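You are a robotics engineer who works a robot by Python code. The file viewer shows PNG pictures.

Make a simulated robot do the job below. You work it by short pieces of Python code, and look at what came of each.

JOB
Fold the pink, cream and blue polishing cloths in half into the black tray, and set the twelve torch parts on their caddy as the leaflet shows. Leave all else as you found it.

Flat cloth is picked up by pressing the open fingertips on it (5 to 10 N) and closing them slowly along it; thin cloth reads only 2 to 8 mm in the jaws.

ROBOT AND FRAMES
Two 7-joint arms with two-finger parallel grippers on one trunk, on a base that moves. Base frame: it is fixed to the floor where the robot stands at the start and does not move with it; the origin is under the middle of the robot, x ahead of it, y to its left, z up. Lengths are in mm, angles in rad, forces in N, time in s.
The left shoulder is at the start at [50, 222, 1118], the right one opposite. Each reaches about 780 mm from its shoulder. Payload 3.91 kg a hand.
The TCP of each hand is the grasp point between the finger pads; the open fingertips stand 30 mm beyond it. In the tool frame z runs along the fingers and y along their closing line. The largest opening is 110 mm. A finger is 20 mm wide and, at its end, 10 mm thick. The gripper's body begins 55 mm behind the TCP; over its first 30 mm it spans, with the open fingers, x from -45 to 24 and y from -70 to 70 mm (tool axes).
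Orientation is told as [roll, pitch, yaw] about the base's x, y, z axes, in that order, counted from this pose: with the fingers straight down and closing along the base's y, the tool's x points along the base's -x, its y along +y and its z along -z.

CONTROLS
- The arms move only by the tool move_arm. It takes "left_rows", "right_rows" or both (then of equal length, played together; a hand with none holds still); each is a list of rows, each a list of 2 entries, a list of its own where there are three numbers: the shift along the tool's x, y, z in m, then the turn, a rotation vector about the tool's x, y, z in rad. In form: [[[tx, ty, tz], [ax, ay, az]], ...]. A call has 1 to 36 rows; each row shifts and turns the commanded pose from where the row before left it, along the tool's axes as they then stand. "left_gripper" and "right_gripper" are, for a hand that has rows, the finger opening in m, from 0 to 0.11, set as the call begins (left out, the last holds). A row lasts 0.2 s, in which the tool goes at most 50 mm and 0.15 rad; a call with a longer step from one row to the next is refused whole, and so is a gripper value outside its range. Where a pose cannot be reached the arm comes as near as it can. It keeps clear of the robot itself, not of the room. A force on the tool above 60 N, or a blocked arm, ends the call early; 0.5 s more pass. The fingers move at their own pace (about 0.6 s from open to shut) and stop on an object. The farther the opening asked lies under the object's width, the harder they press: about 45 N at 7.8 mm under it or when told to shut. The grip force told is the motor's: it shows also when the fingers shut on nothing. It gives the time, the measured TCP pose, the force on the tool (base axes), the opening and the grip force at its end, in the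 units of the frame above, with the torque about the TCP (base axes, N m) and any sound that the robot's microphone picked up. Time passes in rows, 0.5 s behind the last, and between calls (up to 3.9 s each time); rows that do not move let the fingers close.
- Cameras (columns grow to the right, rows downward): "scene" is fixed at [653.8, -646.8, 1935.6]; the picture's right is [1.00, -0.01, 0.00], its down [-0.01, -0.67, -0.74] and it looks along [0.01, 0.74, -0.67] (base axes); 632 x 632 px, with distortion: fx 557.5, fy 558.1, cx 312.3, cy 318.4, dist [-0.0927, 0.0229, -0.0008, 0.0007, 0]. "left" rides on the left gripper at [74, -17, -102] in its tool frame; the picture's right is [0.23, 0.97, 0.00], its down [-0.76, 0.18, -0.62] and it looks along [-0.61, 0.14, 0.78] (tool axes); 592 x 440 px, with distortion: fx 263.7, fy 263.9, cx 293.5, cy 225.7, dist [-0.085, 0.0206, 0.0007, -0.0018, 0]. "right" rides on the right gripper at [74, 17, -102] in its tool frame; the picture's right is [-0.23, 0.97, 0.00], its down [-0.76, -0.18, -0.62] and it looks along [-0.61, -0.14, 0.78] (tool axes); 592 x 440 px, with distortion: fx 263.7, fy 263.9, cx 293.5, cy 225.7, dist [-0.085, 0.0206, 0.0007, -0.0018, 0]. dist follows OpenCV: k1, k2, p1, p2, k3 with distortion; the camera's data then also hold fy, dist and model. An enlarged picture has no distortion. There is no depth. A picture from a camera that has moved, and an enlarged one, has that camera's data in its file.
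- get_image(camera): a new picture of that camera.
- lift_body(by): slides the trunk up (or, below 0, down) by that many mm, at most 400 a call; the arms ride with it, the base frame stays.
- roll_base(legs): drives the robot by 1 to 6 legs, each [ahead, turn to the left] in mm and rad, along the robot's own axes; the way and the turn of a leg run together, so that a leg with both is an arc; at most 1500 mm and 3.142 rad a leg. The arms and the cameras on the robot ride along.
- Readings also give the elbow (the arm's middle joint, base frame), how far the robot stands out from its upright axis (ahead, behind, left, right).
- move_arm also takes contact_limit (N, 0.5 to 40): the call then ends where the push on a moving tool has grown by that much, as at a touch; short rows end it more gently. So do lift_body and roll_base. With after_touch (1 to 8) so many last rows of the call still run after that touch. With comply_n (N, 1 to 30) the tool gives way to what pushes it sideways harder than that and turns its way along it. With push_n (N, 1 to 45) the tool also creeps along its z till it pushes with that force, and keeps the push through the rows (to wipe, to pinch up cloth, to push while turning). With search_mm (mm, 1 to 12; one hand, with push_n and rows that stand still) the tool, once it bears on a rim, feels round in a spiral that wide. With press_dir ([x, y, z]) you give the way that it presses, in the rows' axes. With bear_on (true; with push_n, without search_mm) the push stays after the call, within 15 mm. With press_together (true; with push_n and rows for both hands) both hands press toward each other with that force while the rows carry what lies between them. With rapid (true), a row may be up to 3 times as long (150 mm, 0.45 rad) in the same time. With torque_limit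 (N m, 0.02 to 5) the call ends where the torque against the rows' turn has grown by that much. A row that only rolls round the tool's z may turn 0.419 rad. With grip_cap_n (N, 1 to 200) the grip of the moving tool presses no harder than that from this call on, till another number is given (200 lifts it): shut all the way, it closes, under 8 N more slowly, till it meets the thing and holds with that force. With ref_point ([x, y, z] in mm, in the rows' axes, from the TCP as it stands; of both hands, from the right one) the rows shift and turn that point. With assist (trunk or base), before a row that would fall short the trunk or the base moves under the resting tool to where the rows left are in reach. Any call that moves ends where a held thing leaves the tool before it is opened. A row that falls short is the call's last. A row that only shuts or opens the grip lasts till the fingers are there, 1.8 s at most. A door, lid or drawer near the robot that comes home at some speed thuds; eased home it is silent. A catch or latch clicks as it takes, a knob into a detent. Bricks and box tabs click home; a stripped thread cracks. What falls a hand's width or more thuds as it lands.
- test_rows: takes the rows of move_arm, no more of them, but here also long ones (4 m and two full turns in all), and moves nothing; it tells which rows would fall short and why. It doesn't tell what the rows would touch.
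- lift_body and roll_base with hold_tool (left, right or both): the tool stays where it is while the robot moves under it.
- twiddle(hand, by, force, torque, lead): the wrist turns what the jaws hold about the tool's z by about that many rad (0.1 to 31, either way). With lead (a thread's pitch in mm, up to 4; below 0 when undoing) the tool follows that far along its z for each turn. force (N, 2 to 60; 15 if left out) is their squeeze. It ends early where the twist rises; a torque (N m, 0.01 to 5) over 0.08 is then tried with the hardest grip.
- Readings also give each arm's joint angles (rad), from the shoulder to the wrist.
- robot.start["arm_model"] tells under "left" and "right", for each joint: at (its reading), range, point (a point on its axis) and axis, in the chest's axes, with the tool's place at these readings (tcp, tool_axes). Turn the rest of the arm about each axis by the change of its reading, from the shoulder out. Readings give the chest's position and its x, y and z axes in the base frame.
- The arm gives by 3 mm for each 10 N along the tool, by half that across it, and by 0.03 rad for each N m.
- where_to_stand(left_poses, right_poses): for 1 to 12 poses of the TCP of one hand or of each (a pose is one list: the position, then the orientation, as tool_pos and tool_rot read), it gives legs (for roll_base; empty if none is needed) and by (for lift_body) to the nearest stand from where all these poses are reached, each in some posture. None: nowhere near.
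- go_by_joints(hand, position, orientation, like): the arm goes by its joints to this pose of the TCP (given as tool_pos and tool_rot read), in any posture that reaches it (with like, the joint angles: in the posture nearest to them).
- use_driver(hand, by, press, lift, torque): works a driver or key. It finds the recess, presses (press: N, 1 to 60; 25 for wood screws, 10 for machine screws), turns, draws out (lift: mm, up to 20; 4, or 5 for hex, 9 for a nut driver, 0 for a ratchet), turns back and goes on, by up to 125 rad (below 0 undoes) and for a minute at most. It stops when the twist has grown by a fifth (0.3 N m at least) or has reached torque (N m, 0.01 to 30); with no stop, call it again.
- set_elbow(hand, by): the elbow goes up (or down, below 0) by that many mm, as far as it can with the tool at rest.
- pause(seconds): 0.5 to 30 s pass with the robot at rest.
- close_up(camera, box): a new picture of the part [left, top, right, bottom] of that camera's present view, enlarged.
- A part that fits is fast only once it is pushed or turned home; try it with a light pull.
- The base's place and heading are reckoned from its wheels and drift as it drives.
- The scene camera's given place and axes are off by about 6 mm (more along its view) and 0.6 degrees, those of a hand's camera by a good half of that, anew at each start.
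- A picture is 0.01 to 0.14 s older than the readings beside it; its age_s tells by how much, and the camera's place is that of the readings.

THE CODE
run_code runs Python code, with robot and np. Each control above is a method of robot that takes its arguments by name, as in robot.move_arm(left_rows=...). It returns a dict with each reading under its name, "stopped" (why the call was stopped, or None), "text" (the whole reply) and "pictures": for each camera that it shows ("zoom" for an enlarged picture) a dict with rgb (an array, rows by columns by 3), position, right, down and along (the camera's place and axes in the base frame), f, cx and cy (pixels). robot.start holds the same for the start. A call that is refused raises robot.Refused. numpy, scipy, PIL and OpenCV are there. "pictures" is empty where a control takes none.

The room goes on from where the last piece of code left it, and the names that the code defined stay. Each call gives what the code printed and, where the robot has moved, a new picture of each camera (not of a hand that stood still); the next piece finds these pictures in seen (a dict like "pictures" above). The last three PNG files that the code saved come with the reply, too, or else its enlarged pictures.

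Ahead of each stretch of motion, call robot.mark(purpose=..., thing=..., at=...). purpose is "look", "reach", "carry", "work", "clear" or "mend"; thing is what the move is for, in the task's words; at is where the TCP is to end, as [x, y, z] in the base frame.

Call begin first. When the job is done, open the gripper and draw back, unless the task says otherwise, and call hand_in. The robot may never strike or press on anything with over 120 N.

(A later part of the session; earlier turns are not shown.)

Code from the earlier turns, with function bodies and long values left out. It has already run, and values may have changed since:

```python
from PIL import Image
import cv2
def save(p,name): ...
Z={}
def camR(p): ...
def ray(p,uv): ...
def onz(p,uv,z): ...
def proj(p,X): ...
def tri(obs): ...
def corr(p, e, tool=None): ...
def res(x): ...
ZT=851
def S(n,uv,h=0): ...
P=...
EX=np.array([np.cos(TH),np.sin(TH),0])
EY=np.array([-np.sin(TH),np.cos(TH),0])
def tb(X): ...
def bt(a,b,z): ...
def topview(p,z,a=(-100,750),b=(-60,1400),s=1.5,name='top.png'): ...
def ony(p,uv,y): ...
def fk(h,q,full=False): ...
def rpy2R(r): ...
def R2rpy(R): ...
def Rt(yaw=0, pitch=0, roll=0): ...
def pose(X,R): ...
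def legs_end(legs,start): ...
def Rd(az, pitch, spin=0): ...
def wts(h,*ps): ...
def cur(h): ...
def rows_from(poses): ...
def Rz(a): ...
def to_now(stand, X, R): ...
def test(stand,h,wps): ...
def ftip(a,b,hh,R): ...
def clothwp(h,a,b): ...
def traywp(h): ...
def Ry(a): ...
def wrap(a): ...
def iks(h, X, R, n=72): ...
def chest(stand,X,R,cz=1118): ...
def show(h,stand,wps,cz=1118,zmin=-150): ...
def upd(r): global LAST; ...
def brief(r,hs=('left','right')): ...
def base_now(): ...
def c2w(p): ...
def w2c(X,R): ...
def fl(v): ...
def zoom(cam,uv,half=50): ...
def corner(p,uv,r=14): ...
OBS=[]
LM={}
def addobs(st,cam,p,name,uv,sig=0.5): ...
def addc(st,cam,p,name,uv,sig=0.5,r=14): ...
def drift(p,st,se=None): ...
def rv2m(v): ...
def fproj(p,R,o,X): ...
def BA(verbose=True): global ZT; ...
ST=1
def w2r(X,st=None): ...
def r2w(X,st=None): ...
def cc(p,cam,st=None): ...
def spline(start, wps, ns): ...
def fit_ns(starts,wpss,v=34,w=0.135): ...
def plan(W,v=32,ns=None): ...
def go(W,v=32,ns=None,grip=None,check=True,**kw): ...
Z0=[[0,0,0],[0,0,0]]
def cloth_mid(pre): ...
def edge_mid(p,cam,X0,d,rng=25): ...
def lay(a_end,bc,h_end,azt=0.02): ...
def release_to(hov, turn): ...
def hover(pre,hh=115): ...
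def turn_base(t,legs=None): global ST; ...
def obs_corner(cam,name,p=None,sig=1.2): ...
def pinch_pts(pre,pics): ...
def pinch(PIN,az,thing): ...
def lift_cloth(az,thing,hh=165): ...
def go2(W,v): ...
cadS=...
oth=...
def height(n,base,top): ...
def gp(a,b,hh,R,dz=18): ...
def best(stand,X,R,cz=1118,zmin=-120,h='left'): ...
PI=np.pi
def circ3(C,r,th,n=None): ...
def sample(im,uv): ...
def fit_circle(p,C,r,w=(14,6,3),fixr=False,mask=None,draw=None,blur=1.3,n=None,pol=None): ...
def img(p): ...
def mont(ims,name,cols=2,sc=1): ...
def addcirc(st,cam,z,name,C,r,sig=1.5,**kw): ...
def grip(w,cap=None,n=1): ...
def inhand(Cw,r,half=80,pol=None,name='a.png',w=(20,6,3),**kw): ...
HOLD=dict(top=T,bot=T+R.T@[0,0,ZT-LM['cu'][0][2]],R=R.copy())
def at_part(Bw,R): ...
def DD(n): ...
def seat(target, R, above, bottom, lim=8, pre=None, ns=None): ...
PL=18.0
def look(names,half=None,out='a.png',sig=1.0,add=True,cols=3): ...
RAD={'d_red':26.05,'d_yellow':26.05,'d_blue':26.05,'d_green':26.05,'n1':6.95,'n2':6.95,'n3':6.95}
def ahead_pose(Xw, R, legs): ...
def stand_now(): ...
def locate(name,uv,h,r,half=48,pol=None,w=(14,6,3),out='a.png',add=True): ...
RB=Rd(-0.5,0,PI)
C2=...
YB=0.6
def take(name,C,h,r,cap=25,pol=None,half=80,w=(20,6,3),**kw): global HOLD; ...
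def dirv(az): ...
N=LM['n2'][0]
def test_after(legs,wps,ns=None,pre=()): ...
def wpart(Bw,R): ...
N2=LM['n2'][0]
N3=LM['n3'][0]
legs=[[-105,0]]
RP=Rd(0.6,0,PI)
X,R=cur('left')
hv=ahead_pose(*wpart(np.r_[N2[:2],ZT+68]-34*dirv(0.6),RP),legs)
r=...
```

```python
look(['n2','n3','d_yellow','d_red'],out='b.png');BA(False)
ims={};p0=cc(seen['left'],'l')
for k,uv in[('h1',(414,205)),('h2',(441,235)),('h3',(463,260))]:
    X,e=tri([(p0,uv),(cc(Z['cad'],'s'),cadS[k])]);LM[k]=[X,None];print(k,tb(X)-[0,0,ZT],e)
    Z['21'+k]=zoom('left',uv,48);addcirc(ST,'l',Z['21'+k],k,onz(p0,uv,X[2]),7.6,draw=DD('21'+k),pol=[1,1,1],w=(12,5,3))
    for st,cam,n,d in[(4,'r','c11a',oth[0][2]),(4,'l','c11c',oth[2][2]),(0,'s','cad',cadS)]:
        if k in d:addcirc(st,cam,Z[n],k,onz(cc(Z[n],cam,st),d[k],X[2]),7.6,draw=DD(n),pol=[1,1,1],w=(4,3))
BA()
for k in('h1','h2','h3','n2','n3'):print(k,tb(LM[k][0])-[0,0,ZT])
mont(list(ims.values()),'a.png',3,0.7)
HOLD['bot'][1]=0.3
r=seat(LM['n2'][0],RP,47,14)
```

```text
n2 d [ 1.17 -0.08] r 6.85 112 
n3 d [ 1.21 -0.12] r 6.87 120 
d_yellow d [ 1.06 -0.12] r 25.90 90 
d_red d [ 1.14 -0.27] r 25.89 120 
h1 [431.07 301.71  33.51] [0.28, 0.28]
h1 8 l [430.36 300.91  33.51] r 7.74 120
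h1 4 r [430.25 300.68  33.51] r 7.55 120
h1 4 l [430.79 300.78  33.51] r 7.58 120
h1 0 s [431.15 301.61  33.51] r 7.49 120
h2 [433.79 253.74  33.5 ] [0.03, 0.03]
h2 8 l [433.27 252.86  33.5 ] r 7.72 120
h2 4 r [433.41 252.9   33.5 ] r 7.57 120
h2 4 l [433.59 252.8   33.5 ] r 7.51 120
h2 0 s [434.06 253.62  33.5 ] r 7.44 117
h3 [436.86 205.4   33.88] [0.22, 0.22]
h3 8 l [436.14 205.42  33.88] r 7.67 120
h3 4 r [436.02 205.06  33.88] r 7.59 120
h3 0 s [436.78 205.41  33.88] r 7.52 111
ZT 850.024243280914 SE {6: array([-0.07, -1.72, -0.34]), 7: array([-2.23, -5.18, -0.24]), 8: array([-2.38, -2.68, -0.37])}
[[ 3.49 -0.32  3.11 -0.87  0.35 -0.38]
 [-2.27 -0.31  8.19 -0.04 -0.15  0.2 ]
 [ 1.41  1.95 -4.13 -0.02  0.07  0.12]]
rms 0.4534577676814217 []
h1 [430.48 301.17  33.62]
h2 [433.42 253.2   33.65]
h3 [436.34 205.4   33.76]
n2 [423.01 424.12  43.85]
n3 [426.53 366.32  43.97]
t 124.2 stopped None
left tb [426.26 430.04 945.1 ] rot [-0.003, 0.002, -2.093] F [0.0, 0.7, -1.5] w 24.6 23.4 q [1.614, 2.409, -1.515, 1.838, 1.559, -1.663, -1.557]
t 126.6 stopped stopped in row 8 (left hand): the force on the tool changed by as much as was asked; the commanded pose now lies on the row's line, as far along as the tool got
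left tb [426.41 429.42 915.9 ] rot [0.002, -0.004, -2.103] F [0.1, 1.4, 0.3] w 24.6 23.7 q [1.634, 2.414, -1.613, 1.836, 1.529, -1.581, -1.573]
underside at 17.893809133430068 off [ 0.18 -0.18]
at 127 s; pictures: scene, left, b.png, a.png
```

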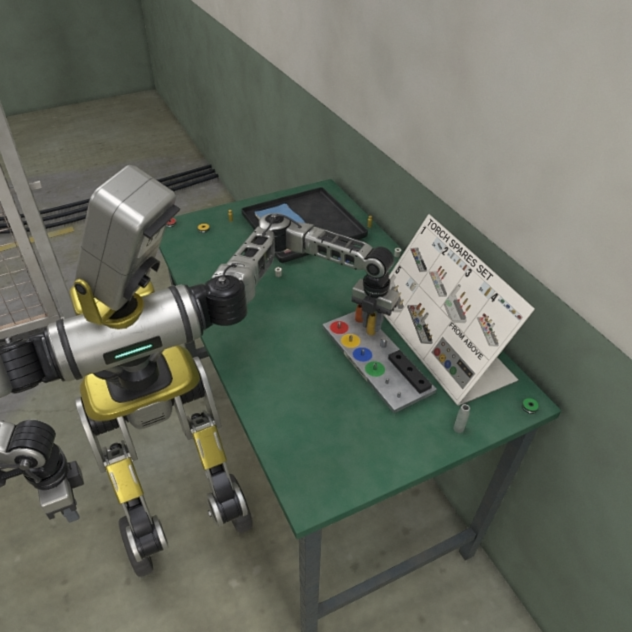

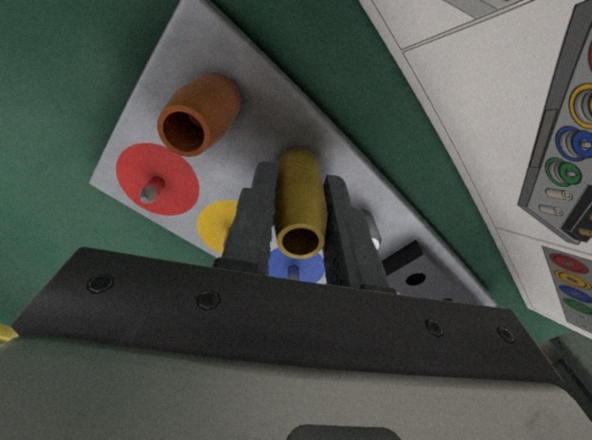

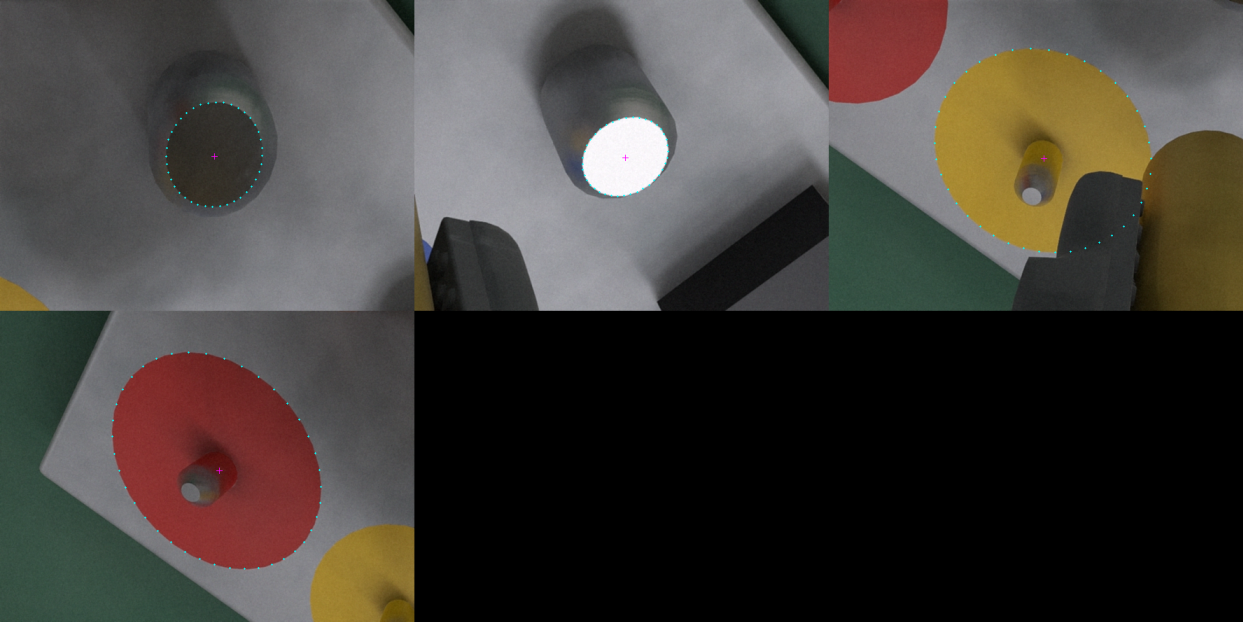

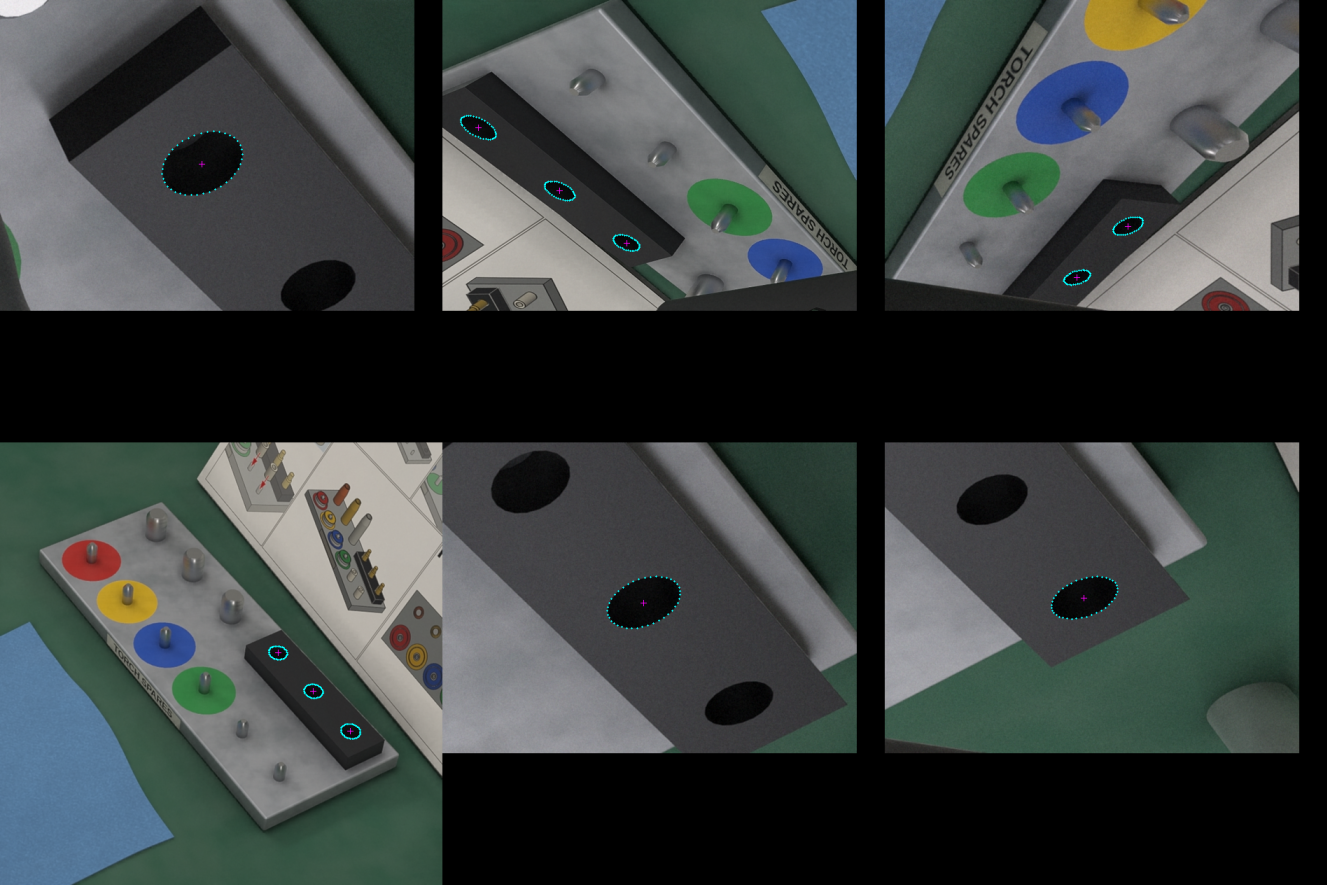

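```python
X,R=cur('left');RG=Rd(-0.1,0,PI);G=w2r(P['grey'])
robot.mark(purpose='clear',thing='brass nozzle',at=fl(X+[0,0,70]))
r=grip(38)
robot.mark(purpose='reach',thing='grey nozzle',at=fl(G+[0,0,55]))
r=go({'left':[(X+[0,0,72],R),(np.r_[G[:2],ZT+30+116]-12*EX+6*EY,RG)]},ns=[3,11])
LM['grey']=[P['grey']+[0,0,80],None]
C=locate('grey',None,80,7.36,w=(30,10,3),pol=[1,1,1])
```

```text
t 127.2 stopped None
left tb [425.89 428.56 914.8 ] rot [0.002, -0.004, -2.103] F [-0.4, 2.2, -0.2] w 37.6 0.0 q [1.634, 2.414, -1.618, 1.838, 1.527, -1.578, -1.567]
t 130.5 stopped None
left tb [450.2   76.05 995.7 ] rot [-0.003, 0.004, -2.791] F [0.3, 2.4, -0.2] w 37.6 0.1 q [1.553, 1.185, -1.21, 0.789, 1.312, -1.812, -2.112]
grey [454.48  67.23  79.99] r 7.42 120 height by radius 81.2
at 130 s; pictures: scene, left, a.png
```

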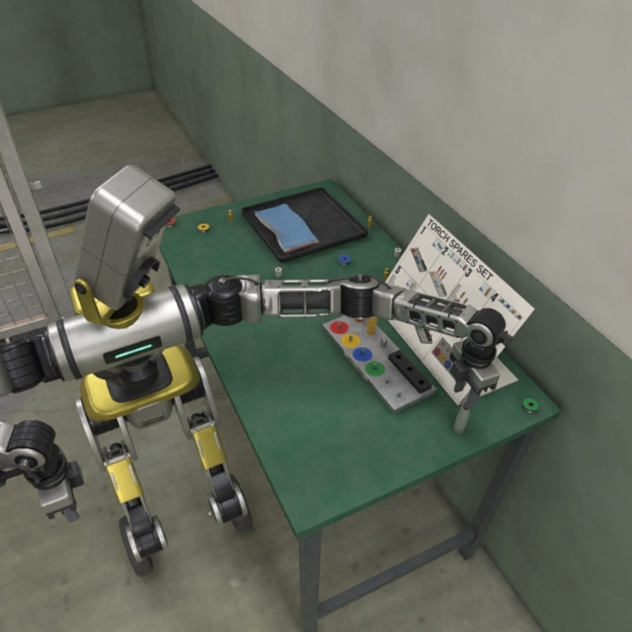

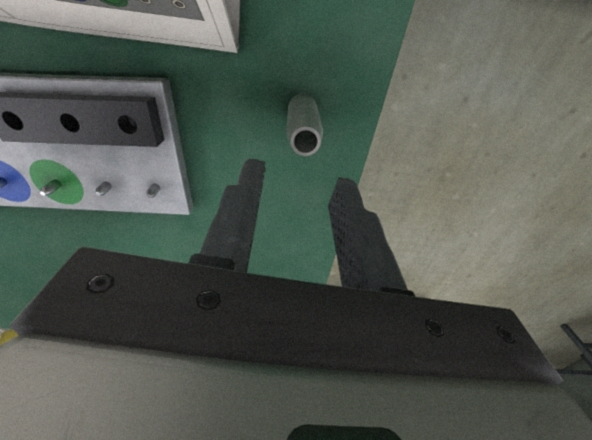

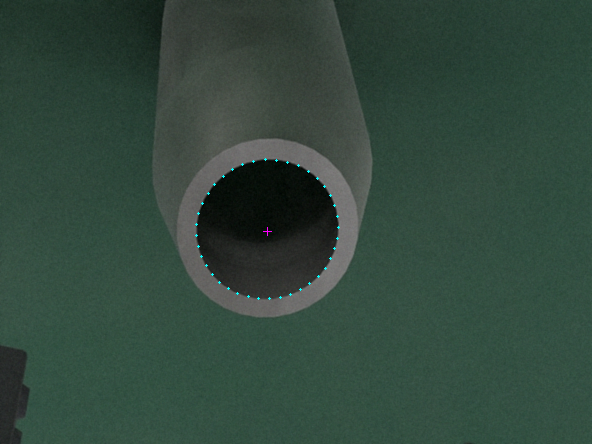

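```python
RAD.update(h1=7.6,h2=7.6,h3=7.6)
Z['22s']=zoom('left',(128,190),48);p22=(ST,Z['22s'])
look(['h1','h2','h3','d_green'],out='b.png')
OBS[:]=[o for o in OBS if o[3]!='grey']
LM['grey'][0]=onz(cc(seen['left'],'l'),(306,140),ZT+82)
C=locate('grey',None,82,7.36,w=(14,6,3),pol=[1,1,1])
X=w2r(C)-YB*RG[:,1]
r=go({'left':[(np.r_[X[:2],ZT+122],RG),(np.r_[X[:2],ZT+56],RG)]},ns=[2,5],grip=46)
C2=locate('grey',proj(cc(robot.get_image(camera='left')['pictures']['left'],'l'),C),82,7.36,half=70,pol=[1,1,1],w=(25,8,3));X,R=cur('left');print(R.T@(w2r(C2)-X))
save(Z['22s'],'c.png')
```

```text
h1 d [-0.61  0.55] r 7.72 120 
h2 d [-0.64  0.63] r 7.73 120 
h3 d [-0.58  0.41] r 7.73 120 
d_green d [-0.52  0.42] r 25.92 117 
grey [455.22  67.45  82.  ] r 7.32 120 height by radius 81.1
t 132.3 stopped None
left tb [461.37  73.94 905.9 ] rot [0.003, -0.002, -2.8] F [-1.2, 0.9, -0.1] w 45.6 0.0 q [1.319, 1.173, -1.189, 0.721, 1.398, -1.595, -2.162]
grey [456.51  67.72  82.  ] r 7.17 120 height by radius 80.2
[  1.16   0.61 -26.12]
at 132 s; pictures: scene, left, b.png, a.png, c.png
```

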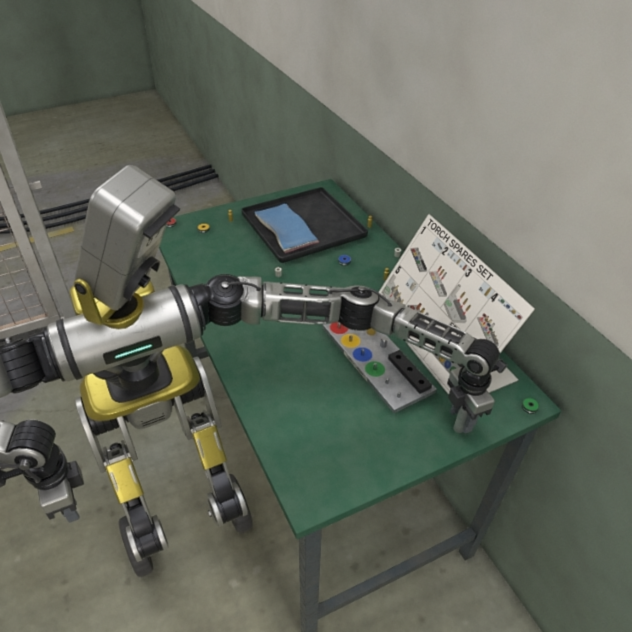

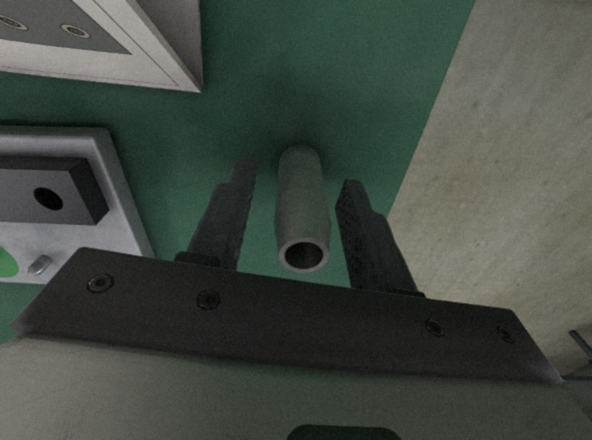

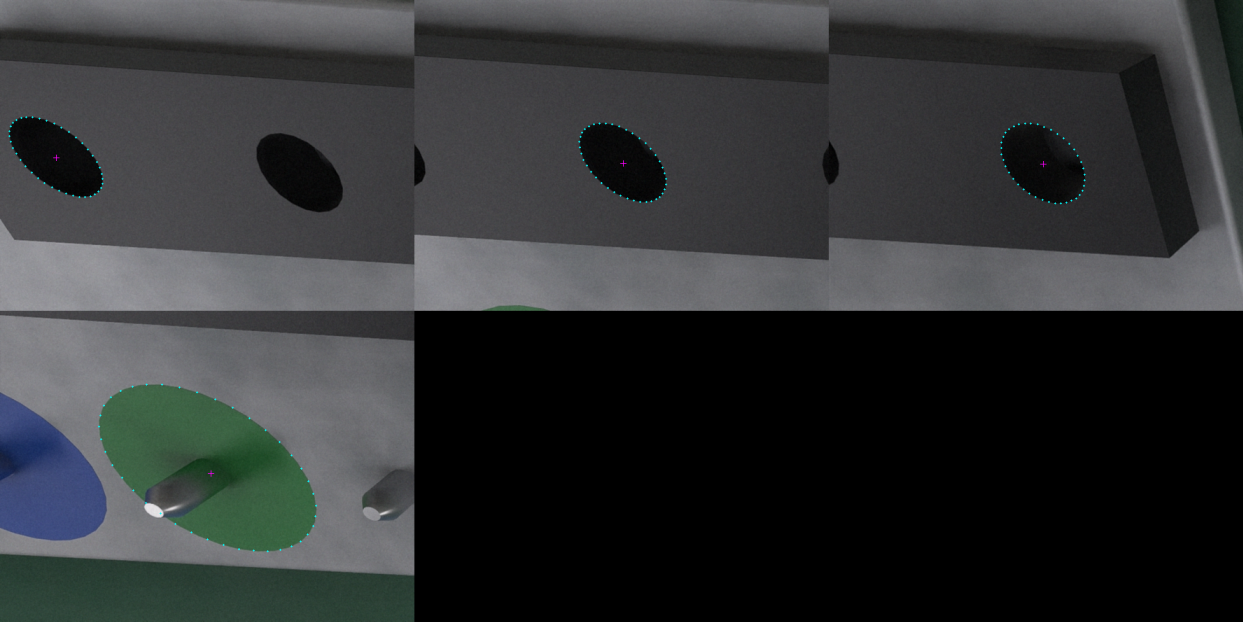

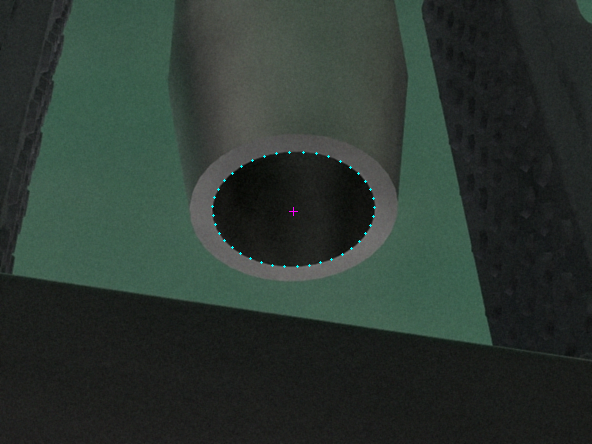

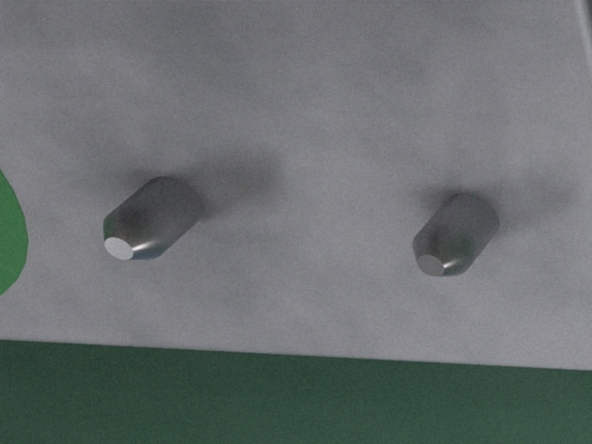

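```python
p=cc(Z['22s'],'l')
for k,uv in[('s1',(118,248)),('s2',(430,265))]:
    X,e=tri([(p,uv),(cc(Z['c11a'],'r',4),oth[0][2][k]),(cc(Z['cad'],'s'),cadS[k])]);print(k,tb(X)-[0,0,ZT],e);LM[k]=[X,None];RAD[k]=2.1
    addobs(ST,'l',Z['22s'],k,uv,1.5);addobs(4,'r',Z['c11a'],k,oth[0][2][k],2);addobs(0,'s',Z['cad'],k,cadS[k],2)
addcirc(0,'s',Z['p3'],'grey',onz(cc(Z['p3'],'s'),(131,247),ZT+80),7.4,w=(4,3),pol=[1,1,1])
BA();print(tb(LM['grey'][0])-[0,0,ZT])
C2=onz(cc(seen['left'],'l'),proj(cc(seen['left'],'l'),C2),ZT+80)
take('grey',C2,80,7.35,pol=[1,1,1])
X,R=cur('left');N=LM['n3'][0]
robot.mark(purpose='carry',thing='grey nozzle',at=fl(at_part(np.r_[N[:2],ZT+PL],RP)[0]))
r=go({'left':[(X+[0,0,58]-6*EX,RG),at_part(np.r_[N[:2],ZT+66]-32*dirv(0.9),RP)]},ns=[3,9])
look(['n3','h1','h2'],out='b.png')
```

```text
s1 [365.74 250.78  33.13] [1.14, 0.71, 0.44]
s2 [368.81 201.21  33.19] [0.83, 0.41, 0.49]
grey 0 s [455.24  66.51  80.  ] r 7.30 120
ZT 850.0529907401095 SE {6: array([-0.39, -1.72, -0.38]), 7: array([-2.76, -5.01, -0.24]), 8: array([-2.58, -3.66, -0.33])}
[[ 3.33 -0.08  4.67 -0.87  0.35 -0.37]
 [-2.23 -0.47  8.19 -0.04 -0.19  0.25]
 [ 1.51  2.17 -3.8  -0.    0.07  0.11]]
rms 0.47740990174249753 []
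[454.31  67.01  79.86]
t 134.4 stopped None
left tb [461.33  73.85 905.7 ] rot [0.003, -0.002, -2.8] F [-1.3, 1.5, -0.3] w 24.7 22.7 q [1.319, 1.171, -1.189, 0.721, 1.398, -1.595, -2.162]
in tool [ -0.64  -0.09 -24.35] r 7.37 120
[-0.48 -0.33 55.65]
t 137.2 stopped None
left tb [410.84 345.67 972.4 ] rot [-0.003, -0.004, -2.091] F [1.0, 1.0, 0.7] w 24.7 22.7 q [1.382, 2.204, -1.363, 1.838, 1.696, -1.597, -1.339]
n3 d [ 0.02 -0.07] r 6.83 101 
h1 d [-0.    0.11] r 7.75 103 
h2 d [0.01 0.1 ] r 7.73 120
at 137 s; pictures: scene, left, a.png, b.png
```

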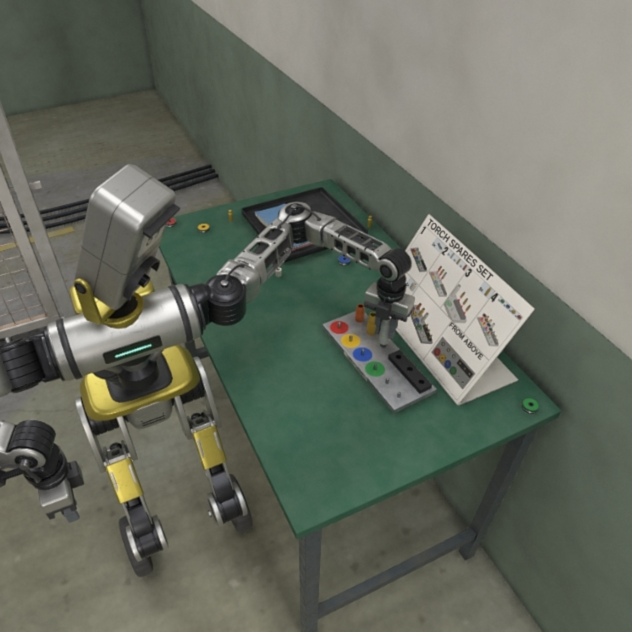

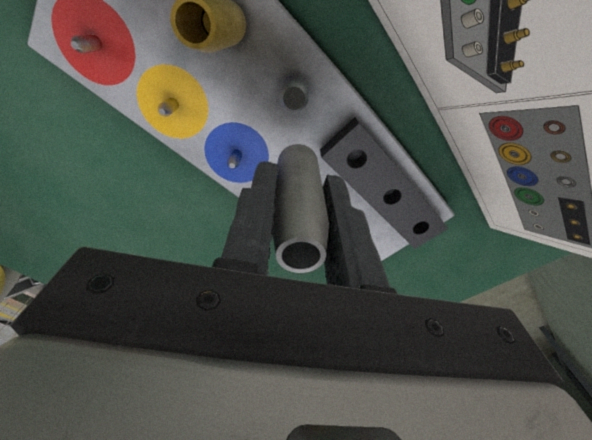

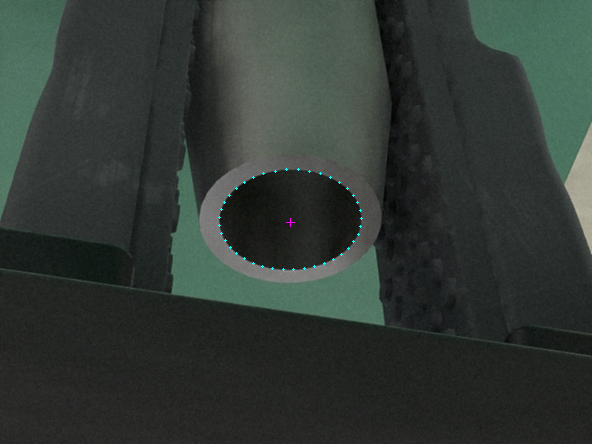

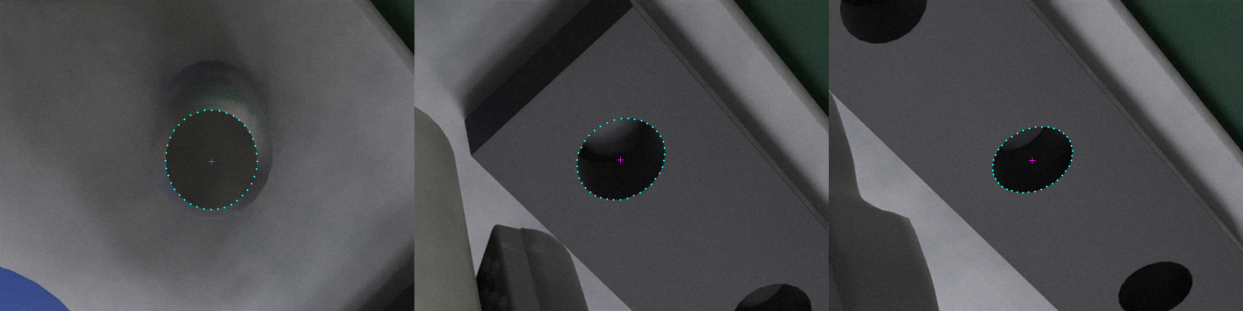

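```python
HOLD['bot'][1]=0.0
r=seat(LM['n3'][0],RP,49,14)
# plan for the tips and rollers: postures with the elbow forward
def famA(stand,X,R):
    so=[s for s in iks('left',*chest(stand,X,R),n=72) if s[2][2]>-60 and s[1][2]>0.5 and s[1][0]>0.8];t=''
    for sg in(-1,1):
        c=[s for s in so if s[1][5]*sg>0]
        if c:m,q,e=max(c,key=lambda s:s[0]);t+=f' | m{m:.2f} {q} ez{e[2]:.0f}'
        else:t+=' | none'
    return t
for stand in[(-185,745,-1.56),(-185,700,-1.3)]:
  print(stand)
  for nm,(a,b,hh),azz,pit in [('tipA',(277,1136,28),1.1,0.55),('tipB',(699,893,28),0.3,0.7),('tipC',(596,620,28),-0.4,0.55),('h1',(430,301,46),-0.3,0.55),('h2',(433,253,46),-0.3,0.55),('h3',(436,205,46),-0.5,0.7),
    ('red',(78,1207,12),1.3,0),('yel',(172,1121,12),1.2,0),('blue',(523,753,12),0,0),('pred',(353,478,30),-0.75,0),('pblue',(360,361,30),-0.75,0)]:
    print(nm,famA(stand,*gp(a,b,hh,Rd(azz,pit,PI))))
```

```text
t 138.1 stopped None
left tb [431.27 372.7  954.6 ] rot [-0.002, 0.007, -2.103] F [-0.3, -1.2, -1.2] w 24.7 23.1 q [1.389, 2.253, -1.44, 1.787, 1.674, -1.538, -1.454]
t 140.7 stopped stopped in row 8 (left hand): the force on the tool changed by as much as was asked; the commanded pose now lies on the row's line, as far along as the tool got
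left tb [431.24 371.72 923.6 ] rot [0.004, 0.0, -2.093] F [0.3, 0.6, -0.9] w 24.7 22.7 q [1.4, 2.246, -1.543, 1.789, 1.653, -1.44, -1.445]
underside at 17.9001300584506 off [ 0.55 -0.4 ]
(-185, 745, -1.56)
tipA  | m0.72 [ 1.87  1.75  1.44  1.8  -1.01 -1.11  2.1 ] ez-19 | m0.72 [ 1.87  1.75  1.44  1.8   2.13  1.11 -1.04] ez-19
tipB  | m0.41 [ 2.07  1.52  1.56  0.73 -1.61 -0.63  2.59] ez-2 | m0.69 [ 2.07  1.52  1.56  0.73  1.54  0.63 -0.55] ez-2
tipC  | m0.80 [ 1.51  0.77  1.77  1.46 -1.02 -1.18  1.92] ez-16 | m0.79 [ 1.59  0.78  1.78  1.46  2.07  1.13 -1.25] ez-1
h1  | m0.16 [ 2.1   0.25  2.4   1.44 -2.7  -0.33 -2.77] ez132 | m0.46 [ 1.88  0.07  2.11  1.44  1.2   0.54 -0.1 ] ez80
h2  | m0.25 [ 1.93  0.2   2.31  1.19 -2.53 -0.51 -2.76] ez90 | m0.49 [1.77 0.09 2.04 1.19 1.09 0.66 0.15] ez51
h3  | m0.15 [ 1.91  0.23  2.42  1.13 -2.64 -0.3  -2.83] ez82 | m0.49 [ 1.73  0.09  2.07  1.13  1.24  0.49 -0.08] ez38
red  | m0.08 [ 1.68  2.49  1.53  1.15 -1.5  -1.5   2.36] ez-27 | m0.08 [ 1.68  2.49  1.53  1.15  1.64  1.5  -0.78] ez-27
yel  | m0.50 [ 1.67  2.07  1.59  1.55 -1.52 -1.46  2.28] ez-17 | m0.50 [ 1.67  2.07  1.59  1.55  1.62  1.46 -0.86] ez-17
blue  | m0.63 [ 1.69  1.05  1.71  1.3  -1.69 -1.35  2.37] ez12 | m0.86 [ 2.11  1.07  1.62  1.3   1.15  1.15 -0.71] ez63
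pred  | m0.57 [ 2.02  0.17  2.    1.85 -1.93 -1.    2.14] ez120 | m0.57 [ 2.02  0.17  2.    1.85  1.21  1.   -1.01] ez120
pblue  | m0.50 [ 1.78  0.1   1.91  1.44 -1.84 -1.25  2.49] ez55 | m0.54 [ 1.89  0.14  2.03  1.44  1.16  1.14 -0.61] ez82
(-185, 700, -1.3)
tipA  | m0.65 [ 1.9   1.46  1.48  1.86 -1.03 -1.04  2.02] ez6 | m0.65 [ 1.9   1.46  1.48  1.86  2.11  1.04 -1.12] ez6
tipB  | m0.46 [ 1.66  1.2   1.95  0.82 -1.53 -0.63  2.54] ez0 | m0.69 [ 2.25  1.27  1.88  0.82  1.04  0.43 -0.5 ] ez39
tipC  | m0.81 [ 1.49  0.47  1.73  1.48 -1.   -1.2   1.96] ez-25 | m0.77 [ 1.55  0.48  1.77  1.48  2.09  1.15 -1.21] ez-9
h1  | m0.11 [ 2.02 -0.05  2.46  1.39 -2.5  -0.39 -2.87] ez116 | m0.25 [ 1.95 -0.13  2.31  1.39  0.94  0.47  0.08] ez96
h2  | m0.24 [ 1.87 -0.08  2.32  1.13 -2.43 -0.57 -2.77] ez75 | m0.29 [ 1.83 -0.11  2.25  1.13  0.84  0.61  0.31] ez66
h3  | m0.14 [ 1.85 -0.05  2.43  1.07 -2.53 -0.37 -2.85] ez68 | m0.29 [ 1.79 -0.11  2.27  1.07  0.92  0.43  0.13] ez51
red  | m0.37 [ 1.71  2.19  1.5   1.24 -1.51 -1.5   2.31] ez-26 | m0.37 [ 1.71  2.19  1.5   1.24  1.63  1.5  -0.83] ez-26
yel  | m0.59 [ 1.57  1.78  1.73  1.62 -1.56 -1.41  2.24] ez-3 | m0.59 [ 1.57  1.78  1.73  1.62  1.58  1.41 -0.9 ] ez-3
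blue  | m0.63 [ 1.64  0.75  1.76  1.34 -1.68 -1.36  2.38] ez11 | m0.76 [ 1.79  0.77  1.8   1.34  1.32  1.25 -0.75] ez39
pred  | m0.36 [ 2.1  -0.03  2.21  1.83 -2.04 -0.91  2.23] ez139 | m0.36 [ 2.1  -0.03  2.21  1.83  1.1   0.91 -0.91] ez139
pblue  | m0.33 [ 1.95 -0.07  2.23  1.4  -2.12 -1.07  2.63] ez99 | m0.33 [ 1.95 -0.07  2.23  1.4   1.02  1.07 -0.51] ez99
at 141 s; pictures: scene, left
```

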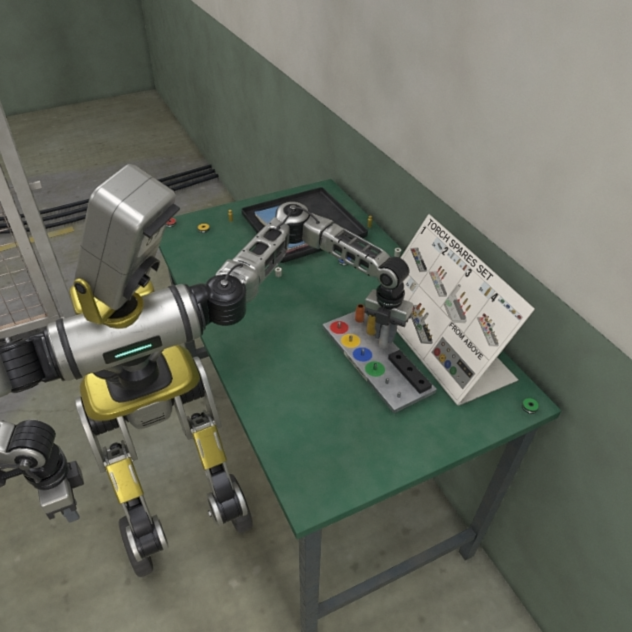

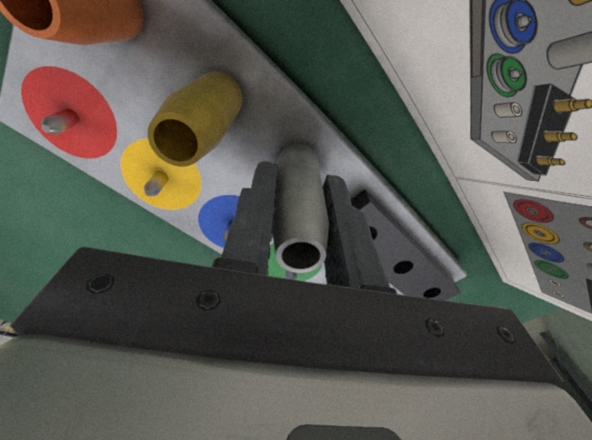

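```python
def tilt_grasp(Cxy,R,corner,xin=4.5):
    # TCP so that the part's axis crosses the finger's end xin inside its low corner, that corner 'corner' mm above the table
    sp=np.sqrt(1-R[2,2]**2);return np.r_[Cxy[:2],ZT+corner+xin*sp]-R@[-10+xin,0.2,30]
P['tipA']=bt(275.5,1136,ZT);P['tipB']=bt(697,893,ZT);P['tipC']=bt(594,620.5,ZT)
s=stand_now();legs=[[float(s[1]-635),0],[0,float(-0.52-s[2])]];print(s,legs)
RA=Rd(0.7,0.55,PI);GA=tilt_grasp(P['tipA'],RA,18)
X,R=cur('left');hv=ahead_pose(GA+[0,0,100],RA,legs);print(tb(hv[0]))
print(test_after(legs,[(GA+[0,0,100],RA),(GA,RA),(GA+[0,0,100],RA)],pre=[(X+[0,0,80],R)]))
robot.mark(purpose='clear',thing='grey nozzle',at=fl(hv[0]))
r=grip(38)
r=go({'left':[(X+[0,0,72],R),hv]},ns=[3,8])
```

```text
(np.float64(-187.13241868940875), np.float64(488.8964468659991), np.float64(-1.559031881969081)) [[-146.1035531340009, 0], [0, 1.039031881969081]]
[474.56 352.55 998.86]
every row is in reach
t 141.2 stopped None
left tb [431.24 371.72 923.5 ] rot [0.004, -0.002, -2.093] F [-0.1, 0.7, -1.1] w 37.7 0.1 q [1.4, 2.246, -1.545, 1.789, 1.653, -1.44, -1.445]
t 143.8 stopped None
left tb [473.79 351.98 998.6 ] rot [-0.007, 0.552, -3.044] F [0.2, 2.8, -1.3] w 37.7 0.1 q [1.393, 2.375, -1.388, 2.011, 1.274, -1.223, -2.208]
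at 144 s; pictures: scene, left
```

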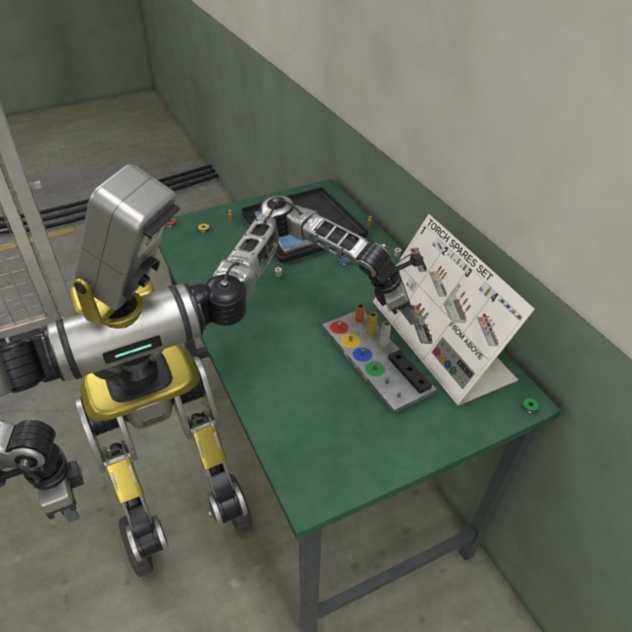

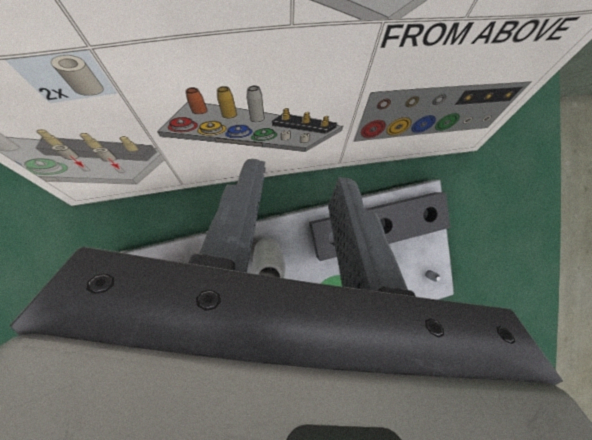

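```python
save(zoom('left',(255,115),105),'b.png')
robot.mark(purpose='reach',thing='brass tip by the tray',at=fl(GA))
r=turn_base(0,legs);brief(r,['left'])
p0=cc(robot.get_image(camera='left')['pictures']['left'],'l');uv=proj(p0,P['tipA']+[0,0,35]);Z['tA']=zoom('left',uv,48);save(Z['tA'],'a.png');print(uv)
```

```text
stopped None stand 9 [-189.74  633.59    0.  ] heading -0.5399753184243418
t 147.8 stopped None
left tb [ 275.64 1122.56  998.6 ] rot [-0.005, 0.552, -2.021] F [-2.7, 1.2, -0.9] w 37.7 0.0 q [1.391, 2.377, -1.388, 2.011, 1.274, -1.222, -2.204]
[268.66 187.99]
at 148 s; pictures: scene, right, left, b.png, a.png
```

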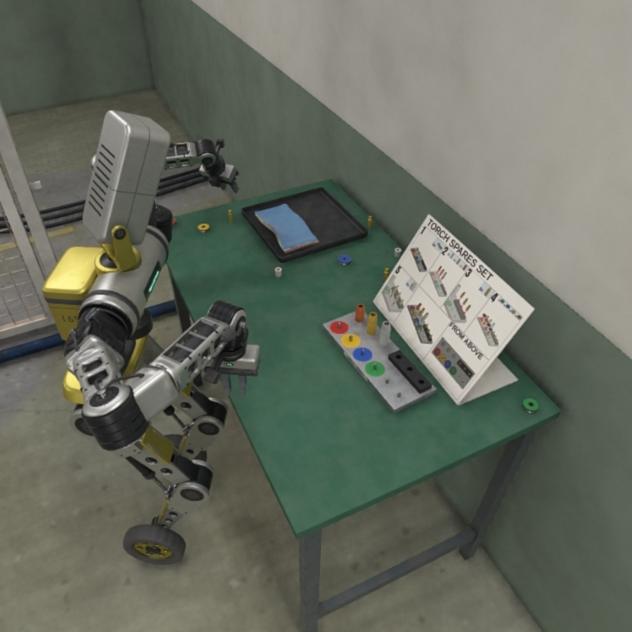

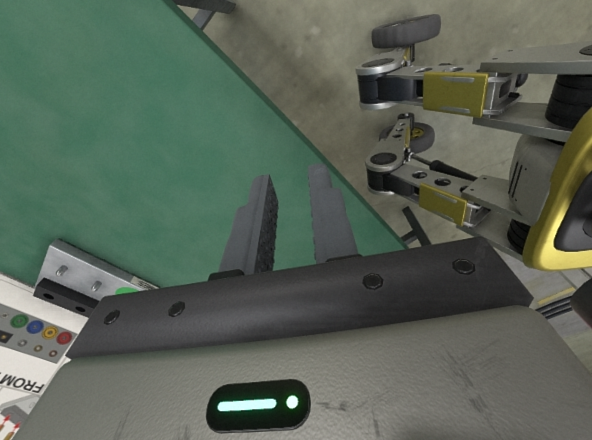

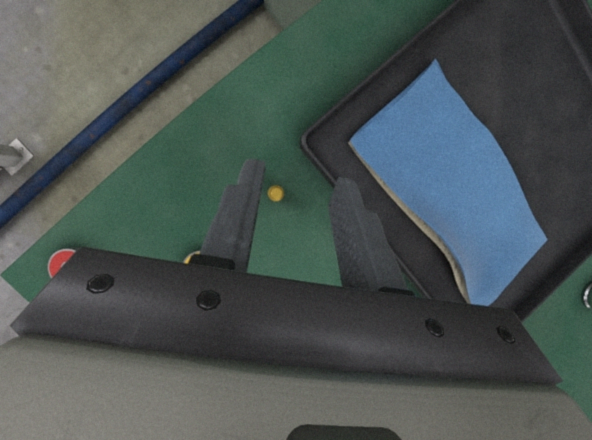

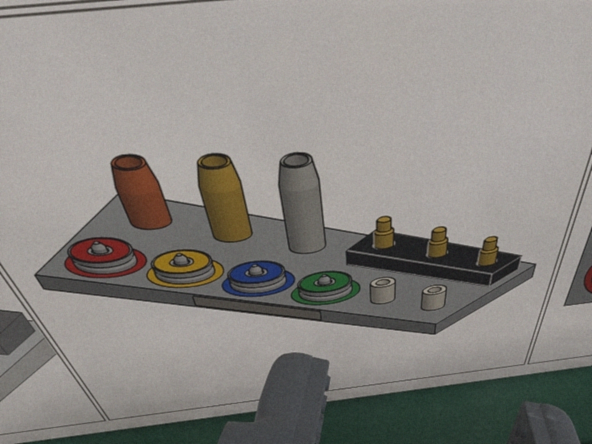

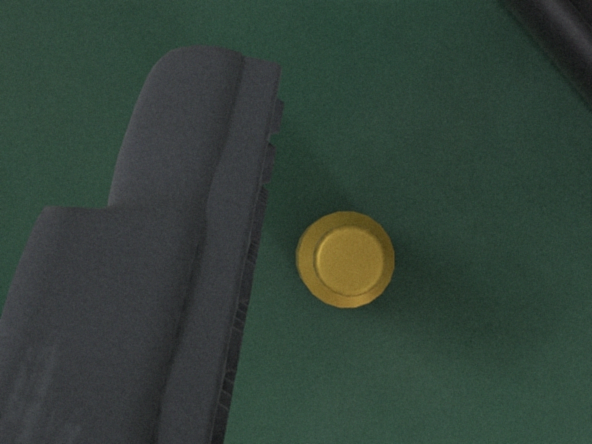

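```python
p=cc(Z['tA'],'l');d=img(p);C,rr,n=fit_circle(p,onz(p,(345,259),ZT+28),6.8,w=(8,4,3),pol=[-1,-.6,0],draw=d);print(tb(C),rr,n)
zs=cc(zoom('scene',(370,222),50),'s');d2=img(zs);d2=cv2.resize(d2[260:370,260:370],None,fx=5,fy=5,interpolation=cv2.INTER_CUBIC)
Ct=onz(zs,proj(zs,onz(cc(Z['p2'],'s'),(271,162),ZT+40)),ZT+40)
for hh,r_ in[(0,rr),(26,rr),(28,rr),(40,4.6)]:
    for a in proj(zs,circ3([Ct[0],Ct[1],ZT+hh],r_,np.linspace(0,6.28,24))):cv2.circle(d2,(int((a[0]-260+.5)*5),int((a[1]-260+.5)*5)),1,(0,255,255) if hh!=26 else (255,0,0),-1)
mont([d,d2],'a.png');CA=C
print([tb(onz(cc(seen['left'],'l'),uv,ZT+20)).round() for uv in[(303,140),(330,180)]])
```

```text
[ 277.51 1128.31  878.05] 7.0689152628073275 112
[array([ 329., 1149.,  870.]), array([ 325., 1104.,  870.])]
at 148 s; pictures: a.png
```

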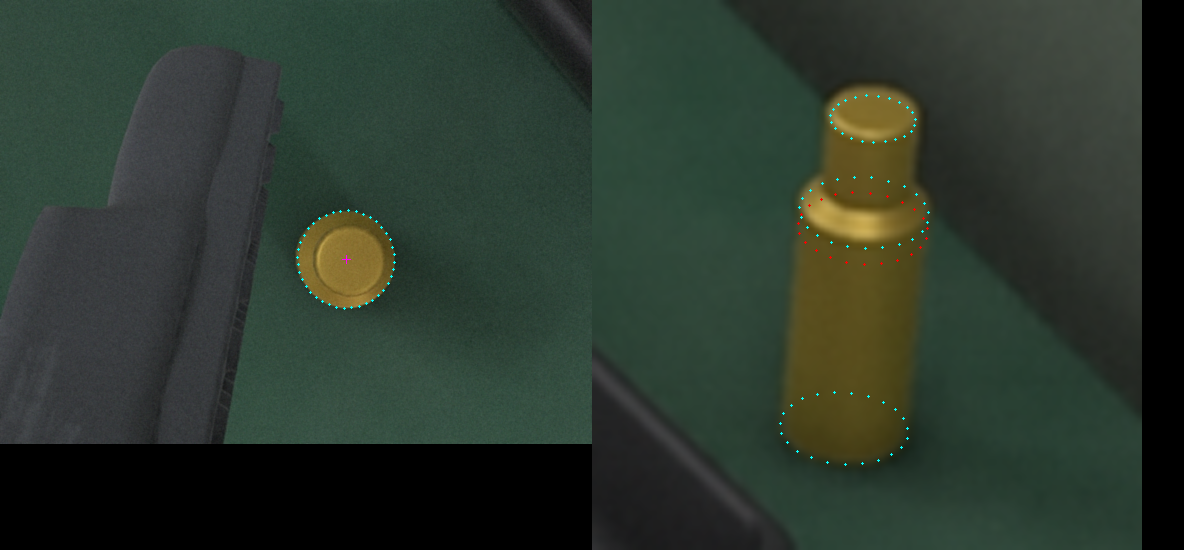

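```python
def down_to(C,R,corner,opening,h,r,pol,half=60,xin=4.5,w=(16,6,3),**kw):
    G=tilt_grasp(w2r(C),R,corner,xin);X,_=cur('left');hv=max(X[2]-G[2]-45,32)
    rr=go({'left':[(G+[0,0,hv],R),(G,R)]},ns=[3,4],grip=opening)
    if not rr or rr['stopped']:return None
    p0=cc(robot.get_image(camera='left')['pictures']['left'],'l');z=zoom('left',proj(p0,C),half);p=cc(z,'l');d=img(p)
    C2,r2,n=fit_circle(p,C,r,w=w,pol=pol,draw=d,**kw);X,R=cur('left');print('in tool',R.T@(w2r(C2)-X),'moved',tb(C2)-tb(C),'r %.2f'%r2,n);Image.fromarray(d).save('a.png');return C2
CA[2]=ZT+29
C2=down_to(CA,RA,18,32,29,7.0,[-1,-.6,0])
```

```text
t 149.4 stopped None
left tb [ 269.35 1126.11  898.5 ] rot [-0.005, 0.55, -2.002] F [-3.0, 1.3, -0.5] w 31.7 0.2 q [1.449, 2.347, -1.749, 2.007, 1.028, -0.993, -2.037]
in tool [-0.9  -0.06 22.26] moved [-0.12  0.02  0.  ] r 7.00 106
at 149 s; pictures: scene, left, a.png
```

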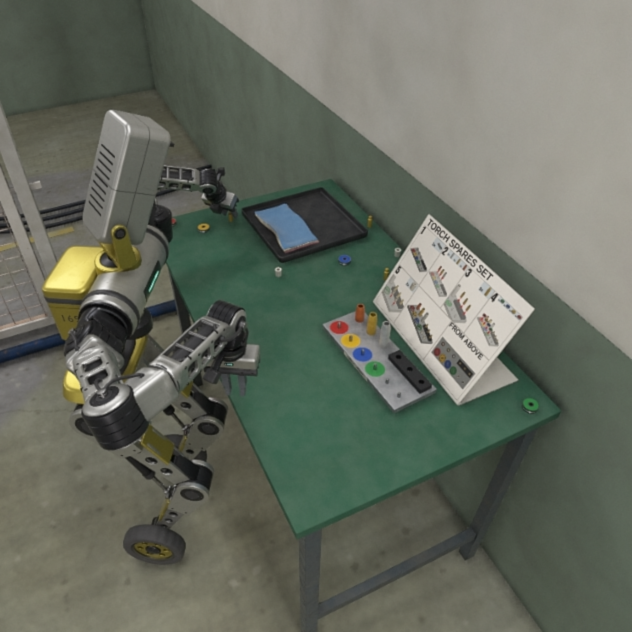

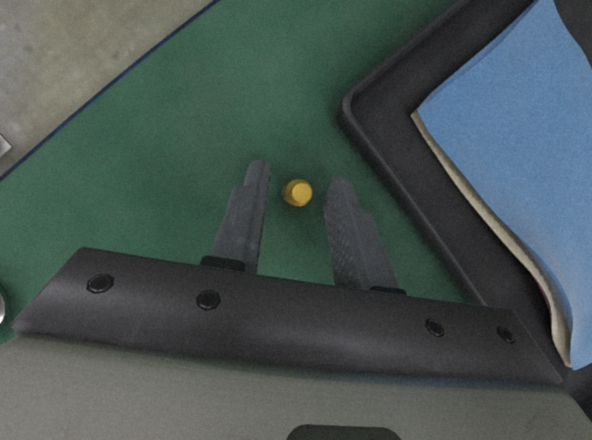

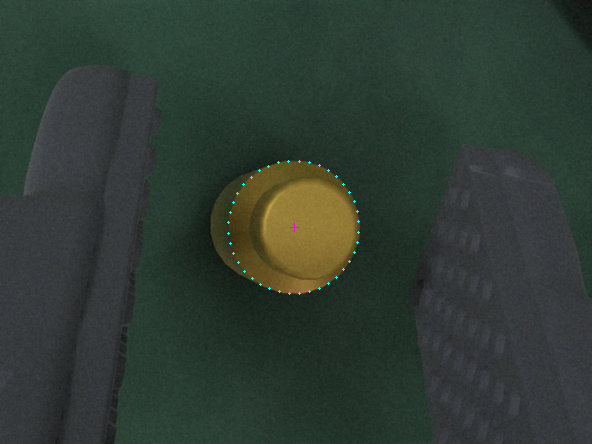

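```python
Z['stk1']=zoom('left',(470,210),200);S25=dict(seen)
YB=0.2
take('tipA',C2,29,7.0,cap=25,pol=[-1,-.6,0],half=60,w=(10,5,3))
save(Z['stk1'],'b.png');Z['stk2']=zoom('scene',(285,228),42);save(Z['stk2'],'c.png')
```

```text
t 151.6 stopped None
left tb [ 268.68 1126.32  898.9 ] rot [-0.005, 0.551, -2.002] F [-2.5, 0.8, -0.9] w 12.8 21.5 q [1.449, 2.351, -1.747, 2.009, 1.028, -0.991, -2.039]
in tool [-0.87 -0.5  22.76] r 7.01 53
[-16.05  -0.37  47.47]
at 152 s; pictures: scene, left, a.png, b.png, c.png
```

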